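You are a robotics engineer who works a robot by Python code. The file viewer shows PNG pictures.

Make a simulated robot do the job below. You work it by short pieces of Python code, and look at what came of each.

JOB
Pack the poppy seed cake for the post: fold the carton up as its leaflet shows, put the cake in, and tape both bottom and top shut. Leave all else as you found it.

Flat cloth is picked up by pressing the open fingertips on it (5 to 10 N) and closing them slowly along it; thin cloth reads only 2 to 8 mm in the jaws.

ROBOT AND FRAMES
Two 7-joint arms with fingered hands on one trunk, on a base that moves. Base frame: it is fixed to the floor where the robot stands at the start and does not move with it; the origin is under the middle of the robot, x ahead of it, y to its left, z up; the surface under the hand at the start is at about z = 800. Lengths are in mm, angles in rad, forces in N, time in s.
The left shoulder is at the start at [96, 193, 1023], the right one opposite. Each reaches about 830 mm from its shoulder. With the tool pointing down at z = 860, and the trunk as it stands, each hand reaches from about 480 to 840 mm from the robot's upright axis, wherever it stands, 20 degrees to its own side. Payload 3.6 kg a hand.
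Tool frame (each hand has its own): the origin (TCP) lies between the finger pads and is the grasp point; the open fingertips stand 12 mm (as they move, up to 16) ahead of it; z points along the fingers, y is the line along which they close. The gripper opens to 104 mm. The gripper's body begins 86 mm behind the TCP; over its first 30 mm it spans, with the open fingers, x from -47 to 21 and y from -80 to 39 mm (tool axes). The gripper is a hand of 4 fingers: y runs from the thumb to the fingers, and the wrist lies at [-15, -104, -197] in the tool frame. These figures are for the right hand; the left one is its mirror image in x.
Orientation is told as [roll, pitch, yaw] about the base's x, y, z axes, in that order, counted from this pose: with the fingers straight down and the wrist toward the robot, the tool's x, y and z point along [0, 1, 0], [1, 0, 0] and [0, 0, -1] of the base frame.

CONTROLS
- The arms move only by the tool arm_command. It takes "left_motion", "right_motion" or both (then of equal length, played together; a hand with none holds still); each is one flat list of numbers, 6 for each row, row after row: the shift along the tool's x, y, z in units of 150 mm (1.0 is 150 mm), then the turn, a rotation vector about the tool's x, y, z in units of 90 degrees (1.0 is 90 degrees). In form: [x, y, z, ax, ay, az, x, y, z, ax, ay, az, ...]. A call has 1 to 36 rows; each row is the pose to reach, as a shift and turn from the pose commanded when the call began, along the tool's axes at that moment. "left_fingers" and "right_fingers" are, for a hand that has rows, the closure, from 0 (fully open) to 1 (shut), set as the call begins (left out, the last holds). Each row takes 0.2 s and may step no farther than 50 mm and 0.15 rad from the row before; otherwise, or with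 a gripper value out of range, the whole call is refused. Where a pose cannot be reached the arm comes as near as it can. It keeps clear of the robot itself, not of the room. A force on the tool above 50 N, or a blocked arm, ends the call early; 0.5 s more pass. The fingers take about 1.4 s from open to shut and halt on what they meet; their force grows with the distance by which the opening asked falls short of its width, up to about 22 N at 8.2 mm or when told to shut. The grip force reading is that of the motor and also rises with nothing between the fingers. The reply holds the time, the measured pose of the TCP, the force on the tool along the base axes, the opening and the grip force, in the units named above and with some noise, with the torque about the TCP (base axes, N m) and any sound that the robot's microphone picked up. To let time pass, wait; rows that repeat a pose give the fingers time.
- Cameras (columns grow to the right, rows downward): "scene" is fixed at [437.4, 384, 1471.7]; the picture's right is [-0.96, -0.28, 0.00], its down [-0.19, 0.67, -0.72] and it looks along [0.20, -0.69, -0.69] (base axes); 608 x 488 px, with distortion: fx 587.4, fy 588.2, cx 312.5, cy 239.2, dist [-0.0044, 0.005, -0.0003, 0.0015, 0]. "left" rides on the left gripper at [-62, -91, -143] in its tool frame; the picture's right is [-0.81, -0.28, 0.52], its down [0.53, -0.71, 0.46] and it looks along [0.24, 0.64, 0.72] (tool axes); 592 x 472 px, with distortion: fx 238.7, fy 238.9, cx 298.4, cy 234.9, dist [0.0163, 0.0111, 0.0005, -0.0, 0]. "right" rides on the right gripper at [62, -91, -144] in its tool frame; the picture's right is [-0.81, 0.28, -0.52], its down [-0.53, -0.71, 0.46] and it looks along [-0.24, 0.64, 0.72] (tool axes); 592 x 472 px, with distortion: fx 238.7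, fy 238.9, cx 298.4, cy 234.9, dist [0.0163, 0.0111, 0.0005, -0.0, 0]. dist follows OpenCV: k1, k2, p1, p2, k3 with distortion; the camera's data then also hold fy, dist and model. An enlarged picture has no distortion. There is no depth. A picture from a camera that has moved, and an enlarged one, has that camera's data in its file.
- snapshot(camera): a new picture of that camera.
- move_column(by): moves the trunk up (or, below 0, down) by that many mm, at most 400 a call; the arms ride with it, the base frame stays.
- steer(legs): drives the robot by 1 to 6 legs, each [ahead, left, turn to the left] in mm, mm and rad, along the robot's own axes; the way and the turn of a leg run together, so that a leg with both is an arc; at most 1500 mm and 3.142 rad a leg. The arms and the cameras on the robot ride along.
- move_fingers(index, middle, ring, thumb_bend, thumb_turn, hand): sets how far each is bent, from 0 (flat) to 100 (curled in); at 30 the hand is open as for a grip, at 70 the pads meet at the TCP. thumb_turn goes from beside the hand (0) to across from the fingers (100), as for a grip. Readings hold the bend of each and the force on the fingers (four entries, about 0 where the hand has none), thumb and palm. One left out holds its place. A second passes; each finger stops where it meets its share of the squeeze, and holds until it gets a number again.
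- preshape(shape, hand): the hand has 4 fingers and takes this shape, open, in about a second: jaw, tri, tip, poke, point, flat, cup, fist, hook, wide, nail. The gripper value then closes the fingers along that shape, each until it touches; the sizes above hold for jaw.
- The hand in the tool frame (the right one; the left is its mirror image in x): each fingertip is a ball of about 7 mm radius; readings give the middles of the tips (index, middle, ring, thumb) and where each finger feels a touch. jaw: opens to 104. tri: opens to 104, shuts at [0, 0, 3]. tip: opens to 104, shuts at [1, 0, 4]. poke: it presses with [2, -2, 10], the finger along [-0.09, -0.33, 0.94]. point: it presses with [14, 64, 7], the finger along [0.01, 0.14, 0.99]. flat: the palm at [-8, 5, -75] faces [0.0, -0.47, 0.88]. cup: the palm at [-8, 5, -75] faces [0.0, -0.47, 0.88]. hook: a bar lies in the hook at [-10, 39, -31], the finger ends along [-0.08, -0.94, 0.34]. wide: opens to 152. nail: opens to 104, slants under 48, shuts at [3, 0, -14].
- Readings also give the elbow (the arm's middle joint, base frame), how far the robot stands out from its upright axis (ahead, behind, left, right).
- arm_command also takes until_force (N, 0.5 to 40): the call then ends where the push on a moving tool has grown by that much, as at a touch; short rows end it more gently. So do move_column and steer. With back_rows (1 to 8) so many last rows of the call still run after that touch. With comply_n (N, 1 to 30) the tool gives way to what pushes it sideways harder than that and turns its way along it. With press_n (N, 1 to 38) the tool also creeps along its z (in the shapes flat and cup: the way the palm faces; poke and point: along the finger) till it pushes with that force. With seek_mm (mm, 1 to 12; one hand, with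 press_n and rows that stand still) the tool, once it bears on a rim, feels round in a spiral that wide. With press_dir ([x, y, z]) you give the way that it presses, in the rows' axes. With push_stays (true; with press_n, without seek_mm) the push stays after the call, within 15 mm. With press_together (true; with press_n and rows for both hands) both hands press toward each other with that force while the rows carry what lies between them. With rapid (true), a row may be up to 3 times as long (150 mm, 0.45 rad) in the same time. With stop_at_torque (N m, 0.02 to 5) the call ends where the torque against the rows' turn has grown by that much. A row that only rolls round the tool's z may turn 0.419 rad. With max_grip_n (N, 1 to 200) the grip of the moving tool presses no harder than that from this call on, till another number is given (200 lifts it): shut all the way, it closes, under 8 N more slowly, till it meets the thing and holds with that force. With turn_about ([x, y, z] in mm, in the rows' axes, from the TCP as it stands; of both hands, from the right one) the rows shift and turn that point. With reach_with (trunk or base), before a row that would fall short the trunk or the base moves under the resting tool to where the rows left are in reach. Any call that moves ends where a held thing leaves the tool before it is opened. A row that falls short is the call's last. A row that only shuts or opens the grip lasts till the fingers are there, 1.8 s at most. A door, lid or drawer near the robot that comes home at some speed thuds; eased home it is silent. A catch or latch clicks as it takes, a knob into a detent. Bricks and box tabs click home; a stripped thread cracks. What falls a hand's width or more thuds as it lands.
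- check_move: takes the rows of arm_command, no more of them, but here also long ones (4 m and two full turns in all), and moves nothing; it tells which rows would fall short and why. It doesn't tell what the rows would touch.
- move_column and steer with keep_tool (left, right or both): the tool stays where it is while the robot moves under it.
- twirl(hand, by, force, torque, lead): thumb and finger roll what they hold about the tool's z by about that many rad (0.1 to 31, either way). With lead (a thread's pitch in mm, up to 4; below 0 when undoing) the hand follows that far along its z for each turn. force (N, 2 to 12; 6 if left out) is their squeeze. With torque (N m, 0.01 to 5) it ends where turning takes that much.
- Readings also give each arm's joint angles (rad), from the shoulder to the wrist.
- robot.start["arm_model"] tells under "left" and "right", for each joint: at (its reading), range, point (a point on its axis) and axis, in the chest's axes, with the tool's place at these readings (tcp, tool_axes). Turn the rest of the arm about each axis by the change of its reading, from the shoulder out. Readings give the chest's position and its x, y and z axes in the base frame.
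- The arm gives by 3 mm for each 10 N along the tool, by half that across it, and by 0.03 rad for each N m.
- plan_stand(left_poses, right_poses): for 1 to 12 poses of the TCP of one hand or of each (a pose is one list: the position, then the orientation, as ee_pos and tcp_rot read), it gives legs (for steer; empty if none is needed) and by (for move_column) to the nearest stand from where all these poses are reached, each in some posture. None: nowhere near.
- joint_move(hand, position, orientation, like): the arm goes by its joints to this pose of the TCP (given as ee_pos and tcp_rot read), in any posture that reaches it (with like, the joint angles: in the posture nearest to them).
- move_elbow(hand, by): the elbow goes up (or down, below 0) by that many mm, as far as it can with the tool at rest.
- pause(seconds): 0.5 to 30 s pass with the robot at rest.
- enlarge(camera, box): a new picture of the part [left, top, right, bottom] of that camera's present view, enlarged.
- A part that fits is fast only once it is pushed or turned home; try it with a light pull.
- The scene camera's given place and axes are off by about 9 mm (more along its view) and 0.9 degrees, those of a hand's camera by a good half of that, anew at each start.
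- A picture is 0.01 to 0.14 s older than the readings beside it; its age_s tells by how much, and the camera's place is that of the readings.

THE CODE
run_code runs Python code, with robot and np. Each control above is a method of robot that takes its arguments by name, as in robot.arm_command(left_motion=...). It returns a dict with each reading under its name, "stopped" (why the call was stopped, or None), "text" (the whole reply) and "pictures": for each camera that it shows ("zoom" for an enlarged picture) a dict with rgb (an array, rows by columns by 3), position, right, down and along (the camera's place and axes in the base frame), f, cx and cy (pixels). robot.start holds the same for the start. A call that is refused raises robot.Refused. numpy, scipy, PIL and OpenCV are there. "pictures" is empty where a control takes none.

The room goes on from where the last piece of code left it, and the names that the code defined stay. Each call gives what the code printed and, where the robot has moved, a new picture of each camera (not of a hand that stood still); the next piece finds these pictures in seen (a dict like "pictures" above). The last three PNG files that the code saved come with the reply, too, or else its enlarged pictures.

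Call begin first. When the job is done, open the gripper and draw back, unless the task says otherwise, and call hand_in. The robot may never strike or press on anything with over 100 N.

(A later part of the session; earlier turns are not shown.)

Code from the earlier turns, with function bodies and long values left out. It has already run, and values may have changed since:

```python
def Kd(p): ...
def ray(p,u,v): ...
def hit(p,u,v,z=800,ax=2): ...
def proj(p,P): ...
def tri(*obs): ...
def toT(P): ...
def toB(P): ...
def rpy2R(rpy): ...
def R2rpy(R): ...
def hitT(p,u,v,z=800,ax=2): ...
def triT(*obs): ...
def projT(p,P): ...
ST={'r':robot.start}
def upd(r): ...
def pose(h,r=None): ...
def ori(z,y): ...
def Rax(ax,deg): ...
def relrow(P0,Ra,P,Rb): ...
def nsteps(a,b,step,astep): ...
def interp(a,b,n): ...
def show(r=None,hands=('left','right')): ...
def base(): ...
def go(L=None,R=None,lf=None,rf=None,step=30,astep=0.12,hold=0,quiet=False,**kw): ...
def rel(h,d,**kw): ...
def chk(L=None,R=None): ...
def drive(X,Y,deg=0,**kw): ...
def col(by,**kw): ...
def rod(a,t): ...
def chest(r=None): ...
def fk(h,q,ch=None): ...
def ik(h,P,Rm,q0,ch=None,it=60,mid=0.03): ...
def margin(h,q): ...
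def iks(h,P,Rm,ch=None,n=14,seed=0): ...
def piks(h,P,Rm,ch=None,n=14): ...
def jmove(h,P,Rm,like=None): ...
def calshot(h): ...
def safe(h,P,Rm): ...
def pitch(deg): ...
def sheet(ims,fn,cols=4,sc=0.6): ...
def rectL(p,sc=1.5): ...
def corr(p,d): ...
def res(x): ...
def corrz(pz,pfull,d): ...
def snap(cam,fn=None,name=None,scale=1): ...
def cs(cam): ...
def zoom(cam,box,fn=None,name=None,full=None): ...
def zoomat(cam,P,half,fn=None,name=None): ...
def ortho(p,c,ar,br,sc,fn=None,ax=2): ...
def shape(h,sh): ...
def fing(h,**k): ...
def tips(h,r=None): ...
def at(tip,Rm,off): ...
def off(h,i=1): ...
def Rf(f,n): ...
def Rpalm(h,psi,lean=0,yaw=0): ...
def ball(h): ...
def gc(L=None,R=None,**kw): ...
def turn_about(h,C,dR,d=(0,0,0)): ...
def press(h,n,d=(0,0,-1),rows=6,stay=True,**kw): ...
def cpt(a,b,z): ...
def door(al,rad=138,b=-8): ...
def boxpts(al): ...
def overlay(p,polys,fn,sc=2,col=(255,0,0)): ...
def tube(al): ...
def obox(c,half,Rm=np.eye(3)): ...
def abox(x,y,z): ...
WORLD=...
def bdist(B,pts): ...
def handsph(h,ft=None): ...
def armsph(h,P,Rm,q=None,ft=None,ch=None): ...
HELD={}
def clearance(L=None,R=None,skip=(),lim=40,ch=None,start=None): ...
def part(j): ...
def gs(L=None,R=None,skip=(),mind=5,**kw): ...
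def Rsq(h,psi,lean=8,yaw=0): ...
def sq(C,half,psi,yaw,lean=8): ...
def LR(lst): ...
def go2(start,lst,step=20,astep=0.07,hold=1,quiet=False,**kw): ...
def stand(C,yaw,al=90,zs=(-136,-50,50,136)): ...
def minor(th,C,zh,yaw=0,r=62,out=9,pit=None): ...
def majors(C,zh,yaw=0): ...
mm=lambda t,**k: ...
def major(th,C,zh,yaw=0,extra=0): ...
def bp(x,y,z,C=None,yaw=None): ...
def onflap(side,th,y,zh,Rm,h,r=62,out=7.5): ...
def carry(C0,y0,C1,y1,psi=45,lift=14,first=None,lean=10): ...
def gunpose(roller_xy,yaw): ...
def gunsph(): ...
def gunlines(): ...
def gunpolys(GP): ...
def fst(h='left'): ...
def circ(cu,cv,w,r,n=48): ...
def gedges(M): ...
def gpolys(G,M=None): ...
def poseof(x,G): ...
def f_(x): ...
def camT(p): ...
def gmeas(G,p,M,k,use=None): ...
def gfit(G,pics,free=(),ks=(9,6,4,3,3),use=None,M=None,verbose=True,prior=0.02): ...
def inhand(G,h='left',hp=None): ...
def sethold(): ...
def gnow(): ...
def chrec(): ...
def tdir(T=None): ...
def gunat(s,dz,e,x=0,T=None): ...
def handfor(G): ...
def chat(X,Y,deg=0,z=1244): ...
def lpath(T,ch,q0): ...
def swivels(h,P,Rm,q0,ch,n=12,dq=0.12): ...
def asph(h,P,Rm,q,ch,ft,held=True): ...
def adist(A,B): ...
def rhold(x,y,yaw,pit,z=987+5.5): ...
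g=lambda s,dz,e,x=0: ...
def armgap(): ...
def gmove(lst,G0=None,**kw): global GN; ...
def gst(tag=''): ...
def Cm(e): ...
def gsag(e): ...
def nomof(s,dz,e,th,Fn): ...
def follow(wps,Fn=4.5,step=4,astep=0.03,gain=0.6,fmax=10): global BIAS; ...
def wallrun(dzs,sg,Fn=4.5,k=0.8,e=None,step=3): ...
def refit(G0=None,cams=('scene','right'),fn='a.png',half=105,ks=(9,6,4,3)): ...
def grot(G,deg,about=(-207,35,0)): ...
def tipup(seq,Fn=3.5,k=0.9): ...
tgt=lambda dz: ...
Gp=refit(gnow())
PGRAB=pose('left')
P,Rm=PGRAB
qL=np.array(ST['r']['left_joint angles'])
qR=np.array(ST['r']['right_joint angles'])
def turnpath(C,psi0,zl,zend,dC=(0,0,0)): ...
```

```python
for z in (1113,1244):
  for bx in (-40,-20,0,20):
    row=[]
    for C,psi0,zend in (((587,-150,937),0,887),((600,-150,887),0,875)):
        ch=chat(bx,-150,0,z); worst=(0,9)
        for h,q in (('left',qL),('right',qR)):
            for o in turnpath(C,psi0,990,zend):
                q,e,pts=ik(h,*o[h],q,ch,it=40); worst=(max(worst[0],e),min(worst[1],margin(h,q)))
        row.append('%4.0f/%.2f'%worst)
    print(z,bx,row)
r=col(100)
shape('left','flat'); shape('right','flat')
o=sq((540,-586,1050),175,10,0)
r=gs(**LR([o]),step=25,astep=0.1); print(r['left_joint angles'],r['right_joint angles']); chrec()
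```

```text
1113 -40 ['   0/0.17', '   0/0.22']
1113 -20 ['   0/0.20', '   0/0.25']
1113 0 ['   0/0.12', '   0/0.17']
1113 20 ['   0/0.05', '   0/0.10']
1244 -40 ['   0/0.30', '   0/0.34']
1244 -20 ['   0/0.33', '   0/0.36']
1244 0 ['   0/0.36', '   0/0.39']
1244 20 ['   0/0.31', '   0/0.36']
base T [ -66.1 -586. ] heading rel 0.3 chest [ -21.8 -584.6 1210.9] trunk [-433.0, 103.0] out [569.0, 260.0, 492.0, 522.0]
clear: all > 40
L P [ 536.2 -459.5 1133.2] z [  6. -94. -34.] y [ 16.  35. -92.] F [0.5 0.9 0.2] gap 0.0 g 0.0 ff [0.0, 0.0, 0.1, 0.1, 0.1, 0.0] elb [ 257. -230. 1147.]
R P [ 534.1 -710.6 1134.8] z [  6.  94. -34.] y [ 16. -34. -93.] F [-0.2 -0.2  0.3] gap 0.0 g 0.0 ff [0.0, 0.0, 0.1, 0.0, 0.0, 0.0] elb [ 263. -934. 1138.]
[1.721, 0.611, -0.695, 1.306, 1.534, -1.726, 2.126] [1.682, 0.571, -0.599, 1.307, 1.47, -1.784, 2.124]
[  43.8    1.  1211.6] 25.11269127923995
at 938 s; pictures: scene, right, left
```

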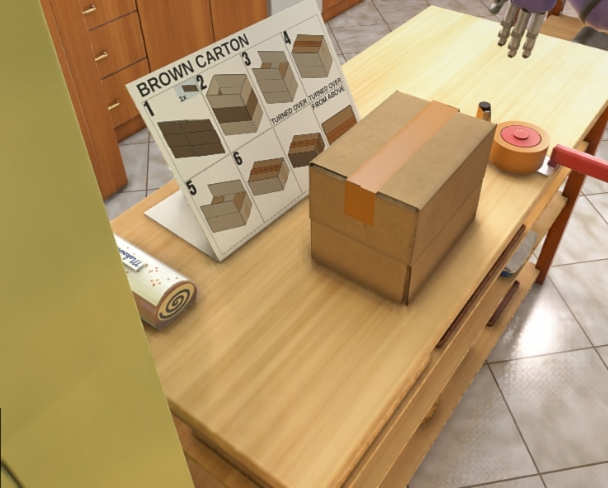

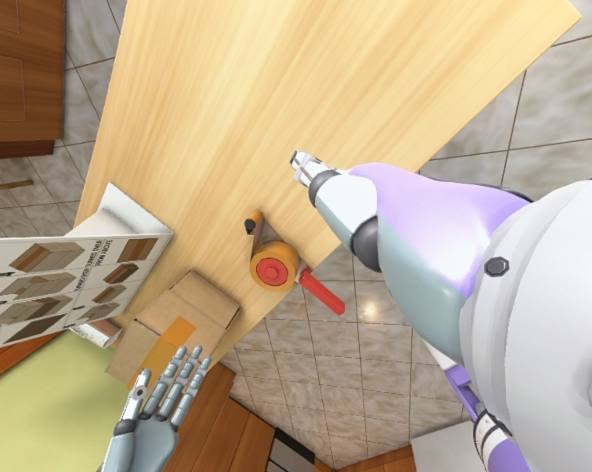

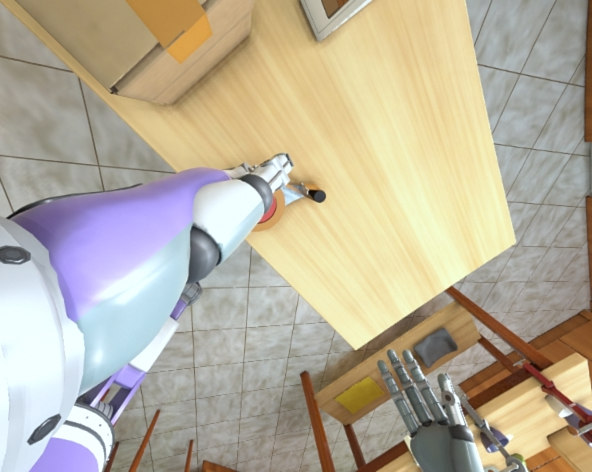

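```python
r=drive(-62,-145,0); r=drive(-15,-145,0); show(r)
pl=snap('left');pr=snap('right');ps=snap('scene')
bx=stand((587.5,-150.5,937.5),0,zs=(-136,-50,50))
zs=zoomat('scene',np.array([587,-150,900.]),170)
sheet([overlay(p,bx,None,sc=1,col=(0,0,255)) for p in (pl,pr,zs)],'a.png',cols=2,sc=1.5)
```

```text
base T [ -60.8 -146.2] heading rel -0.0 chest [ -17.5 -145.2 1211.9] trunk [-434.0, 102.0] out [660.0, 260.0, 433.0, 423.0]
base T [ -15.6 -144.3] heading rel 0.1 chest [  27.8 -142.9 1211.8] trunk [-434.0, 102.0] out [659.0, 260.0, 432.0, 423.0]
L P [ 586.   -17.  1134.6] z [  6. -94. -34.] y [ 16.  35. -92.] F [-0.3  0.3 -0.7] gap 0.0 g 0.0 ff [0.0, 0.0, 0.1, 0.1, 0.0, 0.0] elb [ 310.  212. 1149.]
R P [ 584.3 -267.6 1135.8] z [  5.  94. -34.] y [ 16. -34. -93.] F [ 0.  -0.3  0.2] gap 0.0 g 0.0 ff [0.0, 0.1, 0.0, 0.0, 0.1, 0.1] elb [ 313. -490. 1137.]
at 944 s; pictures: scene, right, left, a.png
```

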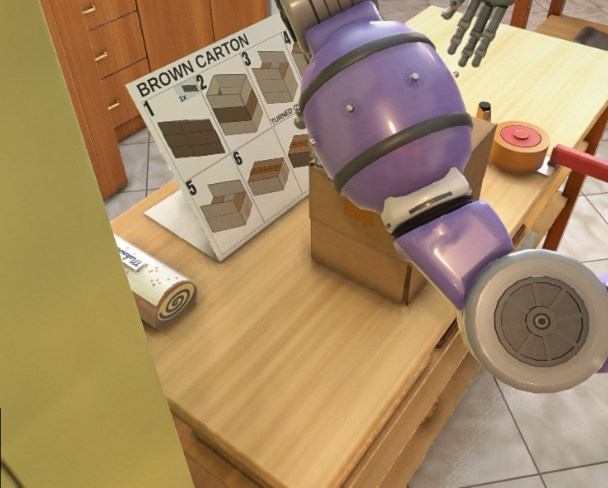

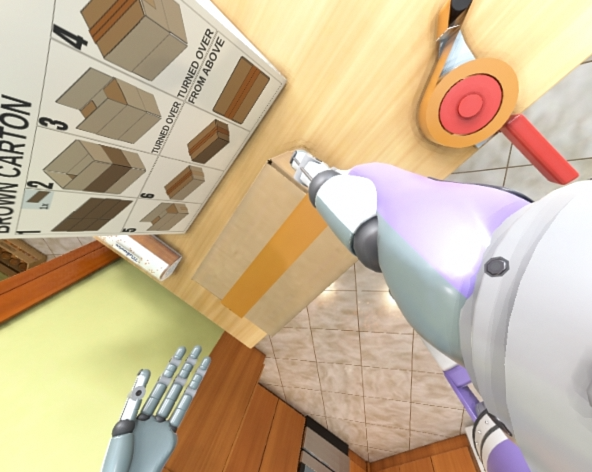

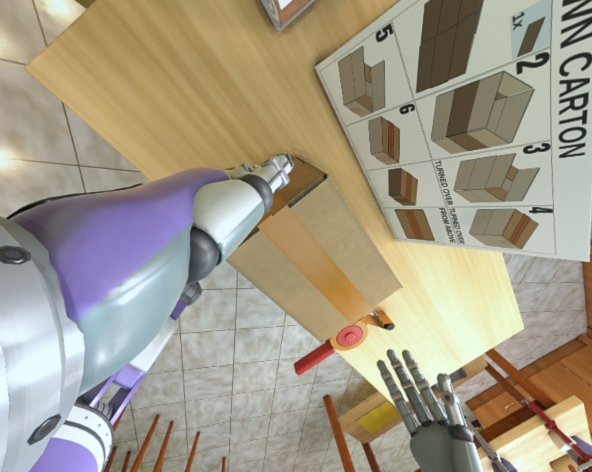

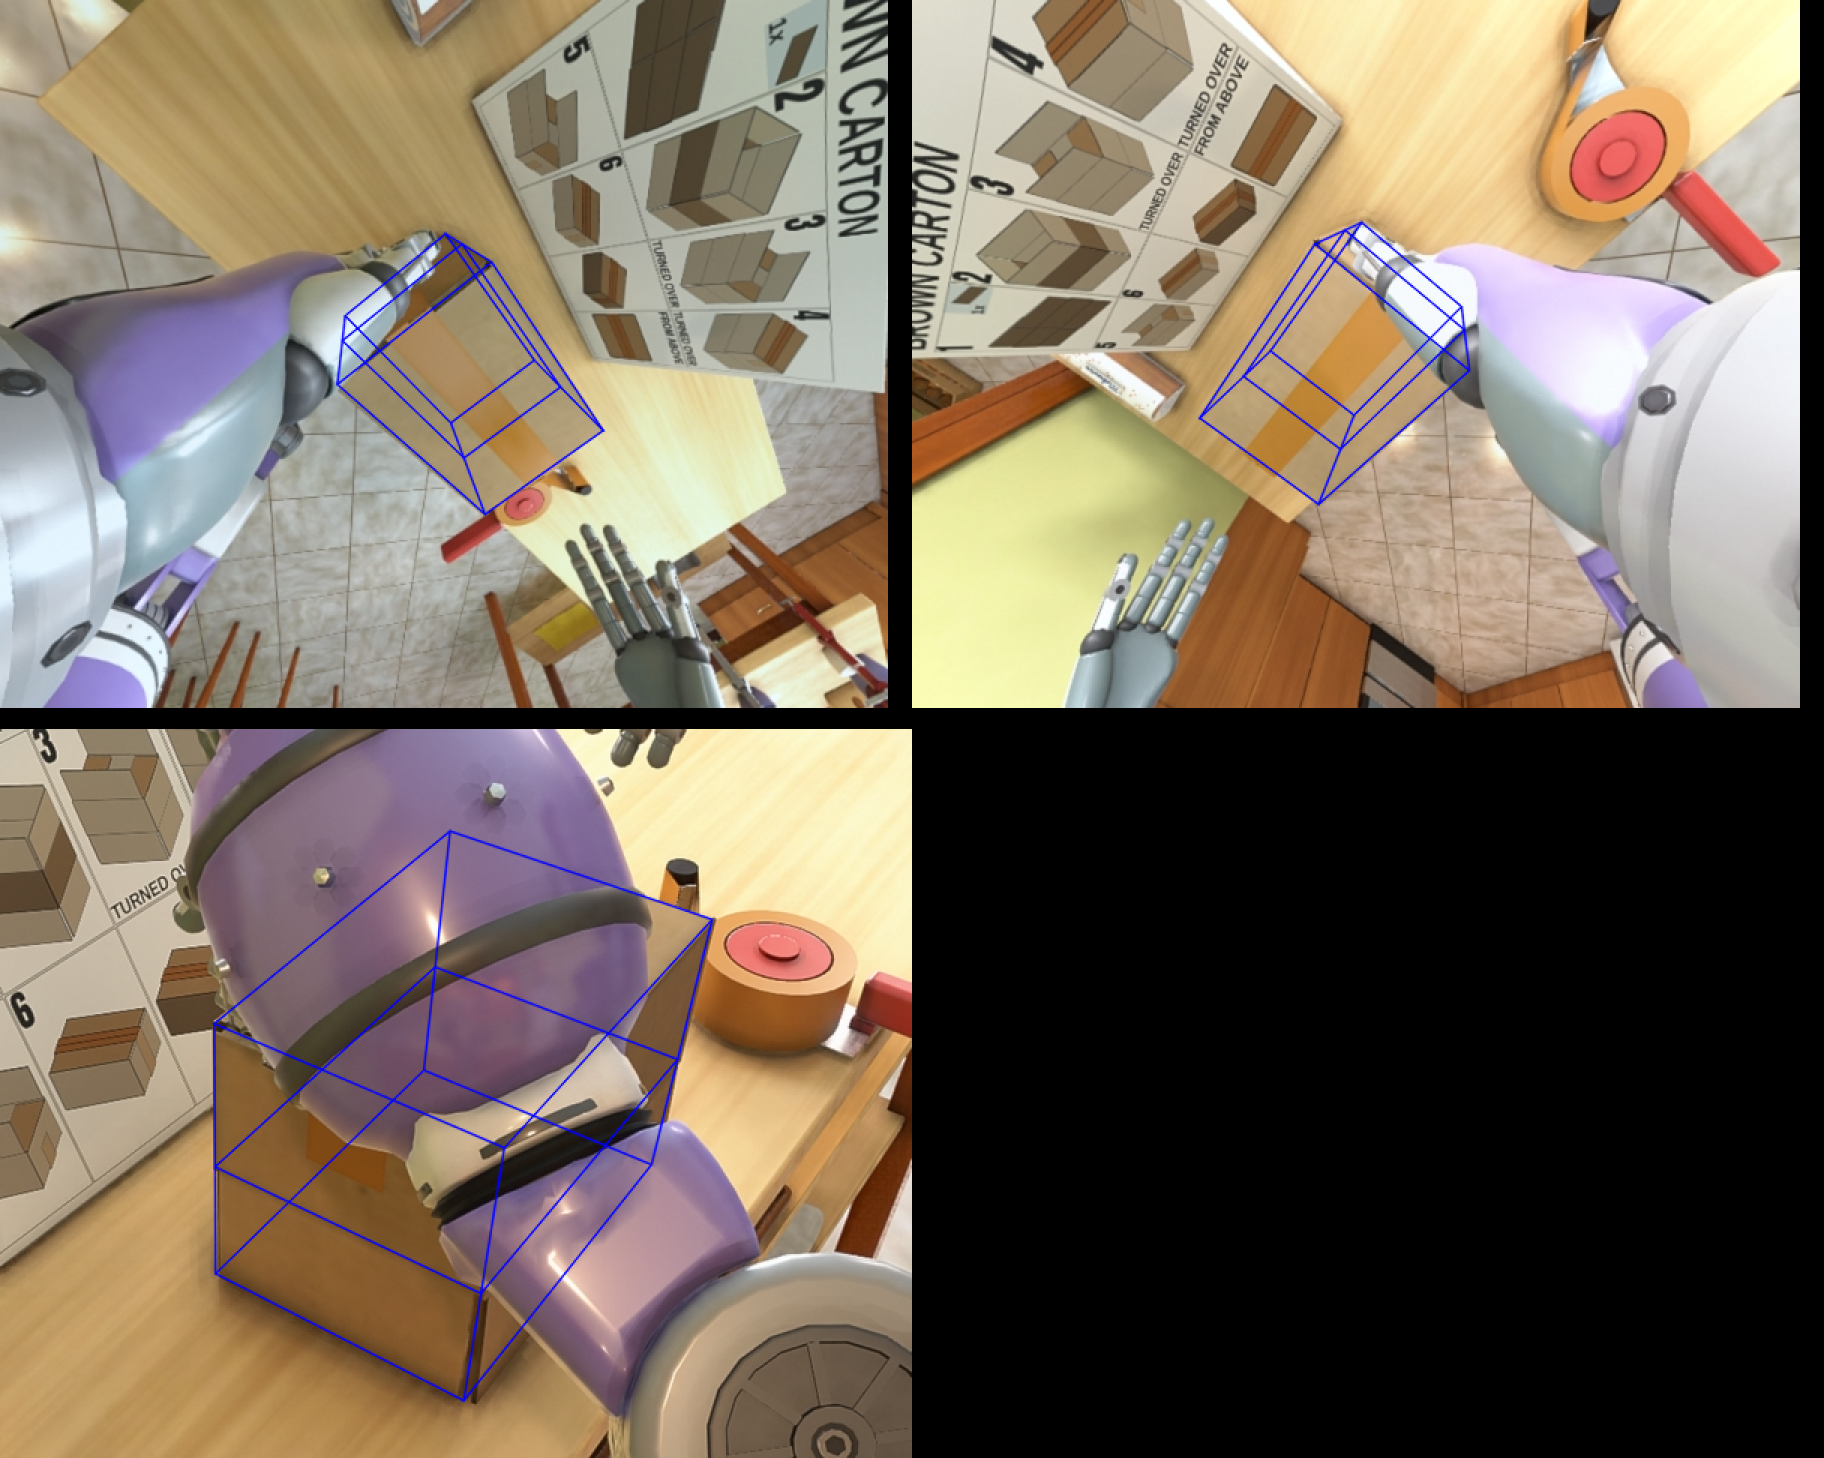

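```python
C=np.array([587.5,-150.5,937.])
def both(r=None):
    r=r or ST['r']; print('L',toT(r.get('left_mean force',r['left_force'])),r['left_finger forces'],'R',toT(r.get('right_mean force',r['right_force'])),r['right_finger forces'],[l for l in r['text'].split('\n') if 'heard' in l],r['stopped'] or '')
s0=sq(C+[0,0,100],165,0,0); s1=sq(C+[0,0,33],140,0,0)
r=gs(**LR([s0,s1]),step=15,quiet=True)
s2=sq(C+[0,0,33],121.5,0,0); r=go2(s1,[s2],step=2.5,hold=3,quiet=True); both(); print(tips('left')[:3],tips('right')[:3])
```

```text
clear: {('left', 'carton'): (9, 2, 'finger'), ('right', 'carton'): (5, 2, 'finger')}
L [0.3 6.5 0. ] [2.0, 3.4, 2.5, 0.0, 0.0, 0.0] R [ 0.2 -6.   1.6] [2.0, 4.2, 1.5, 0.1, 0.0, 0.1] [] 
[[612.1 -17.  973.7]
 [587.3 -17.9 962.7]
 [566.6 -17.6 973.2]] [[ 610.4 -286.5  973.2]
 [ 587.9 -286.8  961.4]
 [ 565.4 -286.8  972.1]]
at 949 s; pictures: scene, right, left
```

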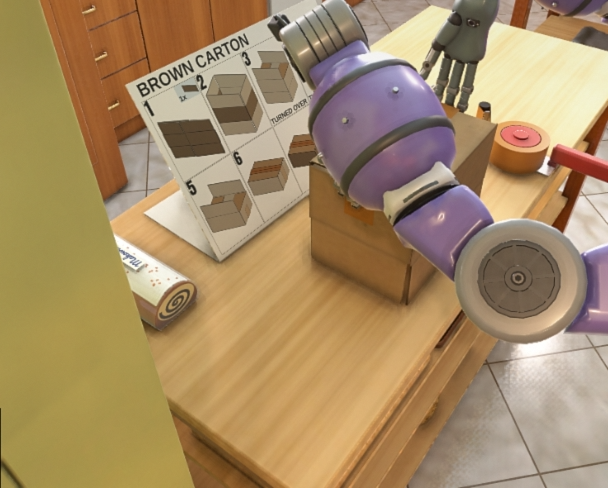

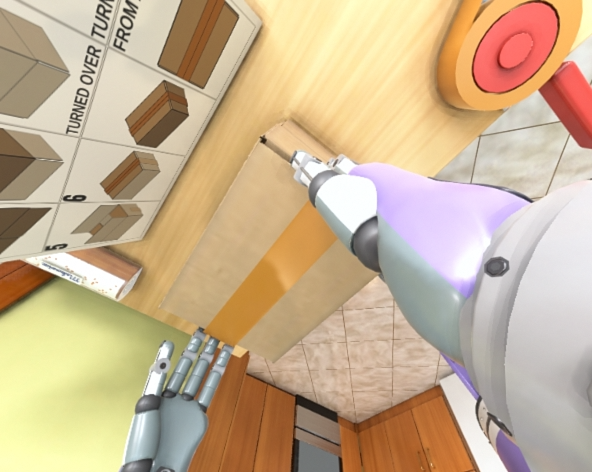

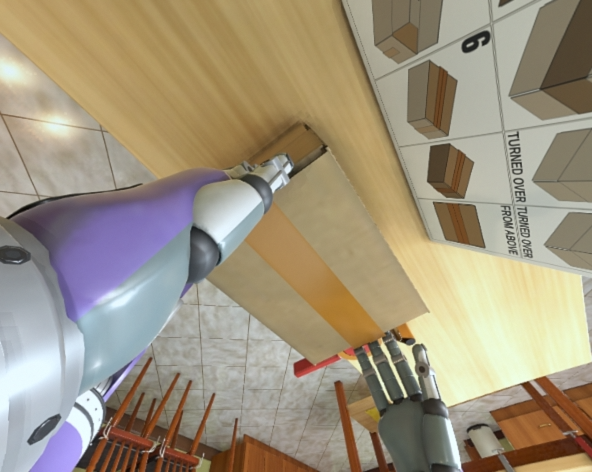

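```python
s3=sq(C+[0,0,33],118,0,0); r=go2(s2,[s3],step=2,hold=3,quiet=True); both()
a1=sq(C+[0,0,33],134,0,0); a2=sq(C+[0,0,16],134,0,0); a3=sq(C+[0,0,16],118,0,0)
r=go2(s3,[a1,a2],step=4,hold=0,quiet=True); r=go2(a2,[a3],step=2.5,hold=3,quiet=True); both()
b1=sq(C+[0,0,16],134,0,0); b2=sq(C,134,0,0); b3=sq(C,119,0,0)
r=go2(a3,[b1,b2],step=4,hold=0,quiet=True); r=go2(b2,[b3],step=2.5,hold=3,quiet=True); both(); print(tips('left')[:3],tips('right')[:3])
seq=[sq(C+[0,0,48],119,0,0)]+[sq(C+[0,0,48],119,p,0) for p in (22,45,68,90)]+[sq([C[0],C[1],887],119,90,0)]
clearance(**LR(seq),skip=('carton',),lim=60); chk(**LR(seq));
```

```text
L [-0.  11.3 -0.4] [3.0, 5.4, 3.6, 0.0, 0.0, 0.0] R [ -0.3 -11.2   0.4] [5.0, 5.1, 2.1, 0.0, 0.0, 0.0] [] 
L [-0.2 10.3  1.4] [1.9, 7.2, 2.7, 0.0, 0.0, 0.0] R [  0.7 -10.    1.2] [3.8, 4.5, 3.1, 0.1, 0.1, 0.0] [] 
L [0.6 9.9 0.9] [2.9, 4.9, 3.0, 0.1, 0.1, 0.1] R [-0.  -8.4  2.2] [2.1, 4.6, 3.3, 0.0, 0.1, 0.1] [] 
[[610.7 -17.4 941.2]
 [589.2 -17.9 929.8]
 [566.5 -17.5 939.8]] [[ 611.5 -286.1  941.6]
 [ 587.4 -284.8  929.3]
 [ 566.1 -285.1  939.6]]
clear: {('left', 'table'): (49, 6, 'palm'), ('right', 'table'): (49, 6, 'palm'), ('right', 'gunroll'): (46, 6, 'wrist'), ('right', 'gunhandle'): (44, 6, 'forearm')}
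every row is in reach
left fingertips at the last pose, as now bent (base frame): [[535.0, -234.0, 908.0], [546.0, -239.0, 886.0], [537.0, -235.0, 864.0], [495.0, -211.0, 937.0]]
right fingertips at the last pose, as now bent (base frame): [[456.0, -454.0, 908.0], [468.0, -456.0, 885.0], [459.0, -453.0, 863.0], [412.0, -444.0, 936.0]]
at 960 s; pictures: scene, right, left
```

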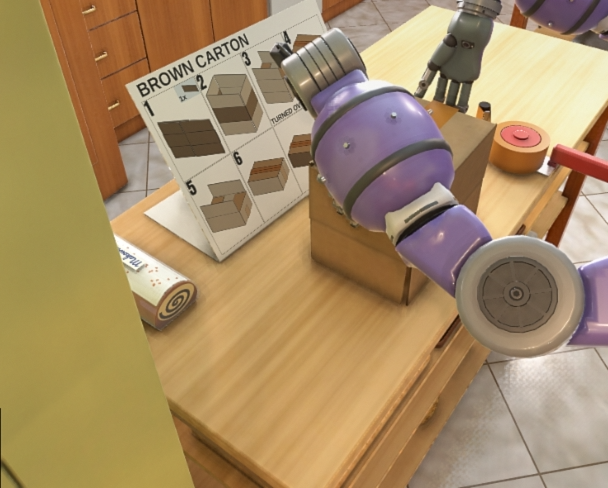

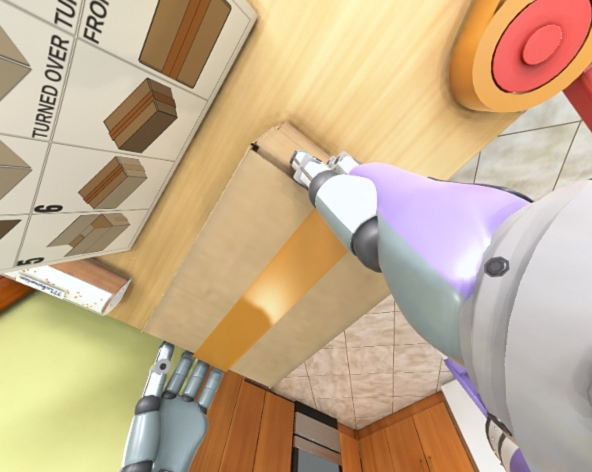

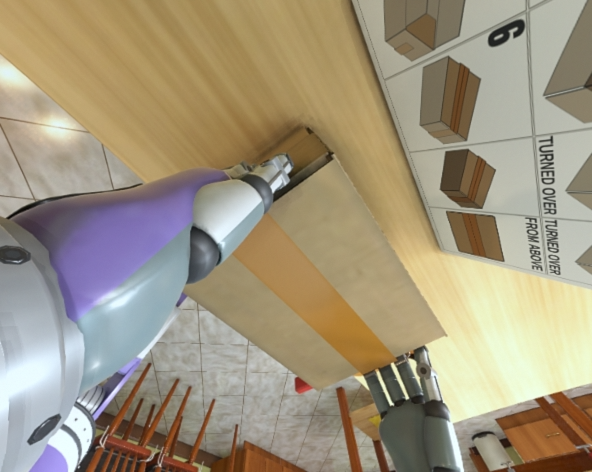

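```python
r=go2(b3,[seq[0]],step=8,hold=2,quiet=True); both()
ss=[sq(C+[0,0,48],119,p,0) for p in np.arange(6,91,6)]
r=go2(seq[0],ss,step=25,astep=0.11,hold=2,quiet=True); both()
zs=zoomat('scene',np.array([600,-150,950.]),220,'a.png')
```

```text
L [-0.1 11.8 -0.5] [2.3, 6.6, 2.9, 0.1, 0.0, 0.0] R [  0.2 -11.7  -0.6] [2.6, 5.8, 3.6, 0.1, 0.0, 0.0] [] 
L [-0.4 11.2 -0.8] [2.3, 7.0, 2.2, 0.0, 0.0, 0.0] R [ -0.1 -11.1  -0.7] [2.4, 7.1, 2.0, 0.0, 0.1, 0.2] []
at 966 s; pictures: scene, right, left, a.png
```

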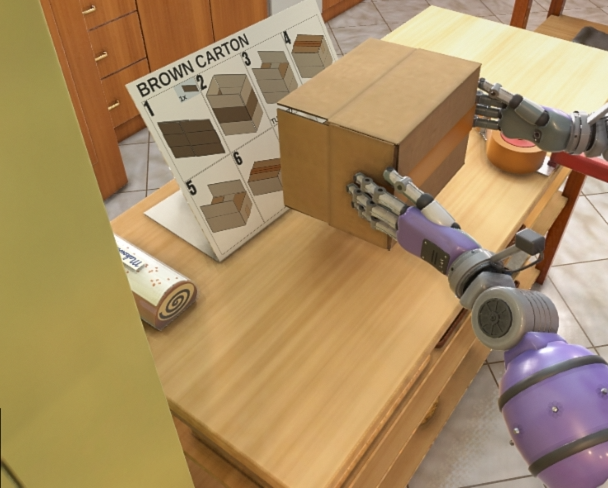

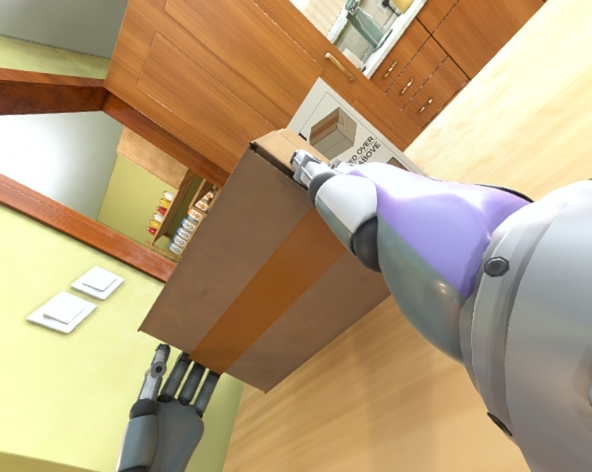

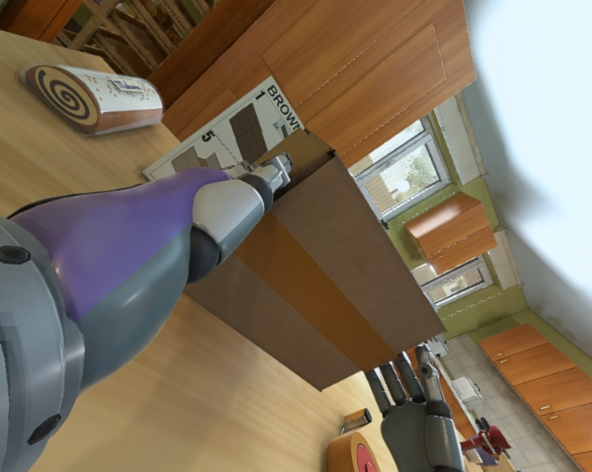

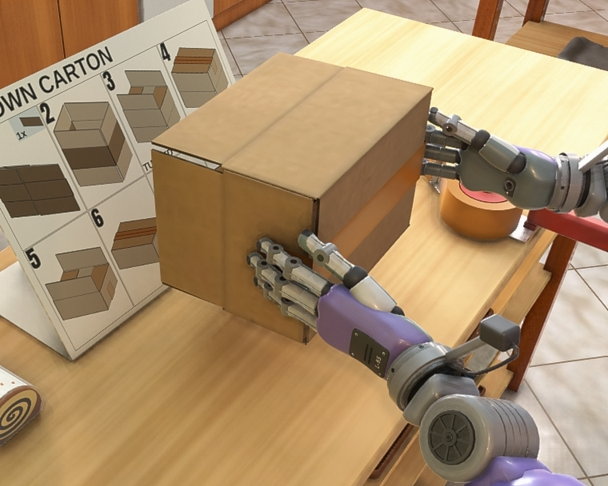

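```python
d1=sq([C[0],C[1],897],119,90,0); d2=sq([C[0],C[1],886],119,90,0)
r=go2(ss[-1],[d1],step=12,hold=1,quiet=True); both()
r=go2(d1,[d2],step=2,hold=3,quiet=True); both()
C2=np.array([C[0],C[1],887.])
o1=sq(C2,142,90,0); r=go2(d2,[o1],step=3,hold=1,quiet=True); both()
zs=zoomat('scene',np.array([600,-150,900.]),200)
def lying(C,x0=-50.5,x1=50,x2=137):
    L=[]
    for x in (x0,x1,x2): L.append([np.array(C)+[x,a*125,b*87] for a,b in ((-1,-1),(1,-1),(1,1),(-1,1),(-1,-1))])
    for a,b in ((-1,-1),(1,-1),(1,1),(-1,1)): L.append([np.array(C)+[x0,a*125,b*87],np.array(C)+[x2,a*125,b*87]])
    return L
sheet([overlay(p,lying(C2),None,sc=1,col=(0,0,255)) for p in (snap('left'),snap('right'),zs)],'a.png',cols=2,sc=1.5)
```

```text
L [ 0.3 10.5 -0.7] [2.2, 7.1, 1.7, 0.0, 0.0, 0.0] R [ -0.  -10.7  -0.1] [1.6, 8.0, 1.5, 0.0, 0.0, 0.0] [] 
L [ 0.7 11.8  3.2] [2.8, 7.1, 2.3, 0.0, 0.0, 0.0] R [  0.9 -11.8   2.7] [2.5, 8.4, 0.6, 0.1, 0.1, 0.0] [] 
L [ 0.  -0.9 -0.4] [0.0, 0.0, 0.0, 0.0, 0.1, 0.1] R [ 0.2 -0.9 -0.5] [0.0, 0.1, 0.1, 0.0, 0.1, 0.0] []
at 972 s; pictures: scene, right, left, a.png
```

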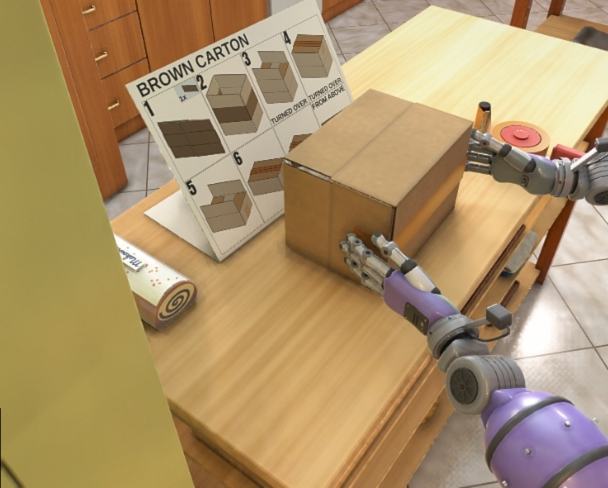

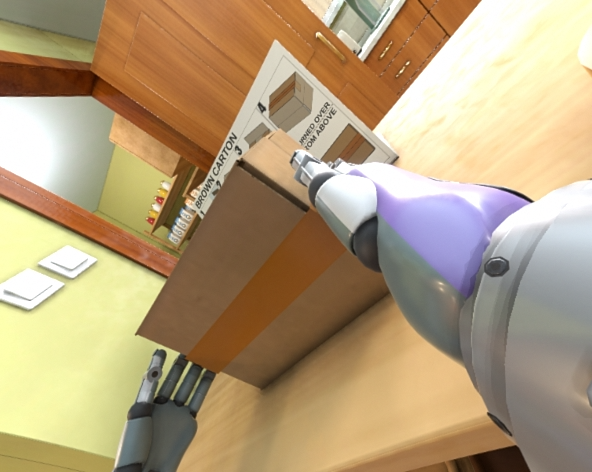

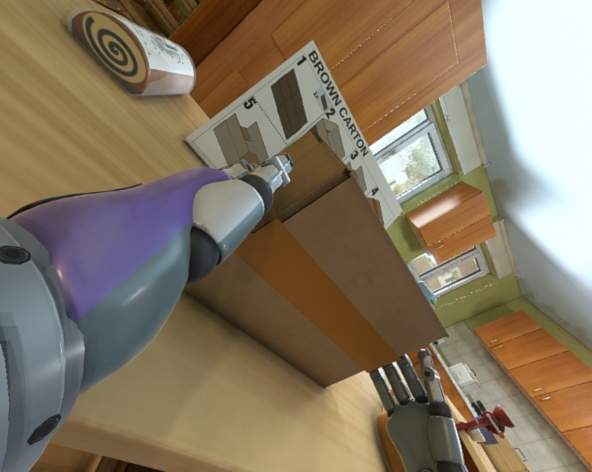

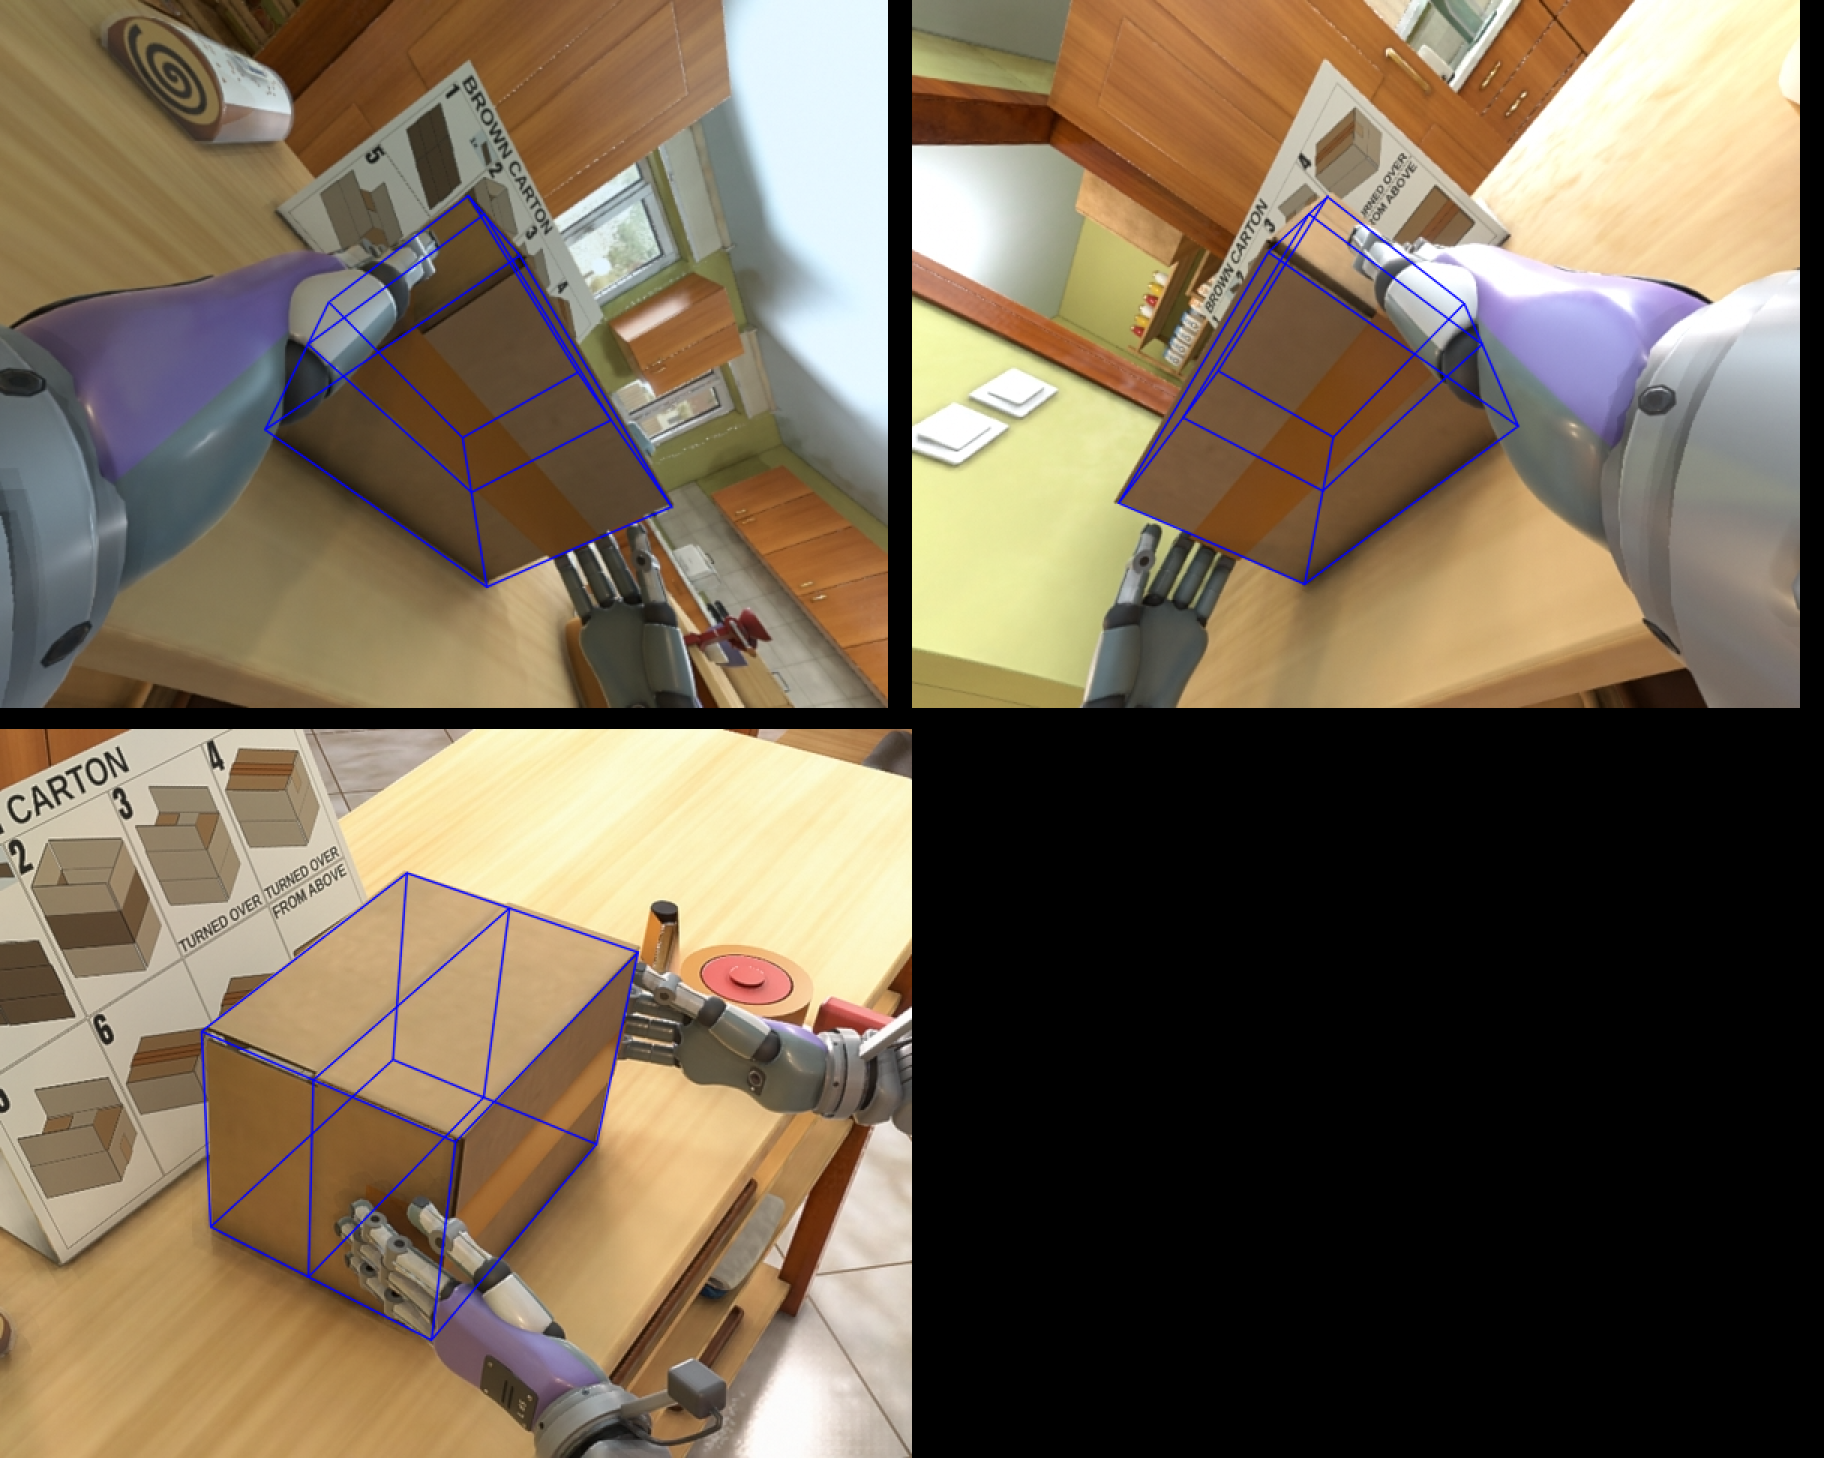

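```python
WORLD['carton']=obox(np.array([631,-150.5,887.]),np.array([94,125.5,87.]))
C3=C2+[14,0,0]
bk=[sq(C3+[0,0,0],150,p,0) for p in (90,75,60,45,30,15,0)]; e1=sq(C3,136,0,0)
clearance(**LR(bk+[e1]),lim=40); t=chk(**LR(bk+[e1]))['text']
assert 'every row' in t
r=go2(o1,bk+[e1],step=25,astep=0.11,hold=1,quiet=True); both()
e2=sq(C3,119,0,0); r=go2(e1,[e2],step=2.5,hold=3,quiet=True); both()
seq=[sq(C3+[0,0,95],119,p,0) for p in (0,22,45,68,90)]+[sq([590,-150.5,864],119,90,0)]
clearance(**LR(seq),skip=('carton',),lim=60); chk(**LR(seq));
```

```text
clear: {('left', 'carton'): (7, 8, 'finger'), ('right', 'carton'): (5, 8, 'finger'), ('right', 'gunroll'): (22, 1, 'wrist'), ('right', 'gunhandle'): (22, 1, 'forearm')}
every row is in reach
left fingertips at the last pose, as now bent (base frame): [[583.0, -223.0, 890.0], [560.0, -217.0, 878.0], [541.0, -208.0, 888.0], [612.0, -226.0, 935.0]]
right fingertips at the last pose, as now bent (base frame): [[482.0, -489.0, 890.0], [463.0, -478.0, 880.0], [441.0, -473.0, 888.0], [507.0, -505.0, 936.0]]
L [-0.3  0.6 -0.3] [0.0, 0.1, 0.0, 0.0, 0.0, 0.0] R [ 0.2 -0.2  0.2] [0.0, 0.0, 0.0, 0.0, 0.0, 0.1] [] 
L [-0.   7.8  0.8] [2.4, 2.7, 3.7, 0.0, 0.0, 0.0] R [-0.2 -8.3 -0.1] [0.8, 4.1, 3.5, 0.0, 0.0, 0.0] [] 
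clear: {('left', 'table'): (26, 6, 'palm'), ('right', 'table'): (26, 6, 'palm'), ('right', 'gunroll'): (42, 6, 'wrist'), ('right', 'gunhandle'): (39, 6, 'forearm')}
every row is in reach
left fingertips at the last pose, as now bent (base frame): [[539.0, -233.0, 886.0], [549.0, -238.0, 864.0], [540.0, -236.0, 843.0], [498.0, -212.0, 914.0]]
right fingertips at the last pose, as now bent (base frame): [[460.0, -455.0, 885.0], [472.0, -457.0, 863.0], [463.0, -453.0, 840.0], [415.0, -444.0, 913.0]]
at 979 s; pictures: scene, right, left
```

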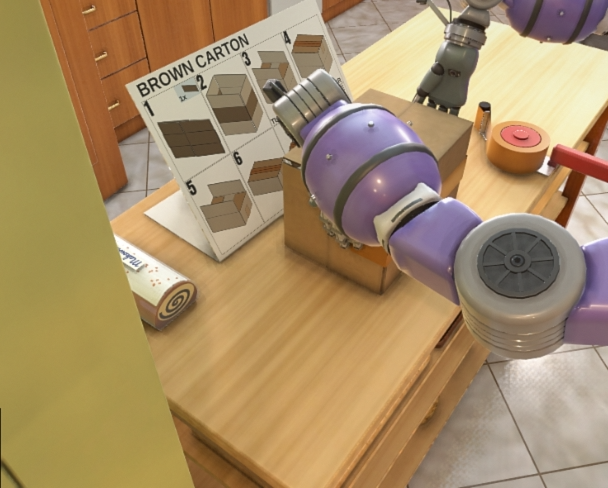

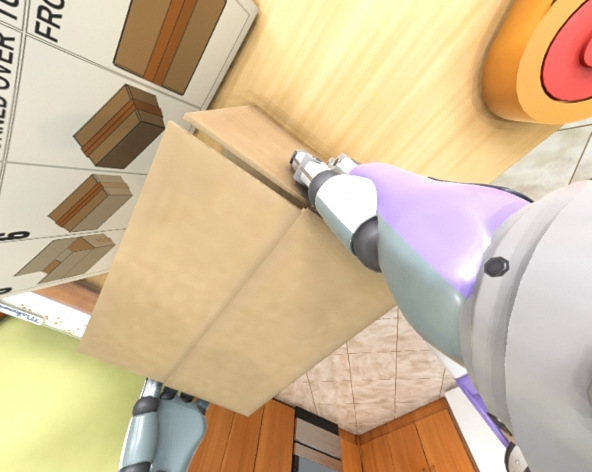

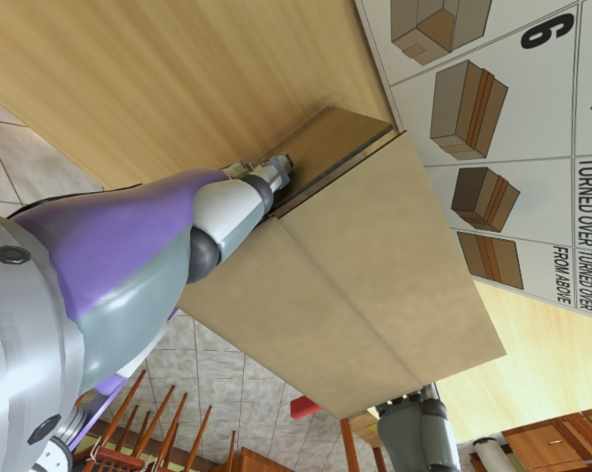

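```python
hf=117.8
e3=sq(C3,hf,0,0); r=go2(e2,[e3],step=2,hold=2,quiet=True); both()
u1=sq(C3+[-6,0,85],hf,0,0); r=go2(e3,[sq(C3+[0,0,15],hf,0,0),u1],step=8,hold=2,quiet=True); both()
ss=[sq(C3+[-6-5.5*p/90,0,85],hf,p,0) for p in np.arange(6,91,6)]
r=go2(u1,ss,step=25,astep=0.11,hold=2,quiet=True); both()
zs=zoomat('scene',np.array([590,-150,970.]),220)
def upright(C,yaw=0,zs=(800.5,901,987.5)):
    Rz=Rax('z',yaw);q=[np.array([C[0],C[1],0.])+Rz@[a*87,b*125,0] for a,b in ((-1,-1),(1,-1),(1,1),(-1,1))]
    return [[p_+[0,0,z] for p_ in q+q[:1]] for z in zs]+[[p_+[0,0,zs[0]],p_+[0,0,zs[-1]]] for p_ in q]
overlay(zs,upright((590,-150.5),zs=(907.5,1008,1095)),'a.png',sc=2,col=(0,0,255));
```

```text
L [ 0.1 11.5  0. ] [3.8, 3.9, 3.5, 0.0, 0.0, 0.0] R [ -0.4 -11.2   0.1] [2.8, 5.0, 3.7, 0.0, 0.1, 0.0] [] 
L [ 0.7 12.8 -0.3] [6.2, 4.8, 2.2, 0.1, 0.1, 0.0] R [ -0.6 -13.2  -0.6] [2.2, 7.2, 3.9, 0.0, 0.1, 0.0] [] 
L [ 0.  12.8 -0.1] [2.8, 8.0, 2.1, 0.0, 0.0, 0.0] R [ -0.3 -12.3  -0.2] [3.3, 7.6, 2.1, 0.0, 0.0, 0.1] []
at 988 s; pictures: scene, right, left, a.png
```

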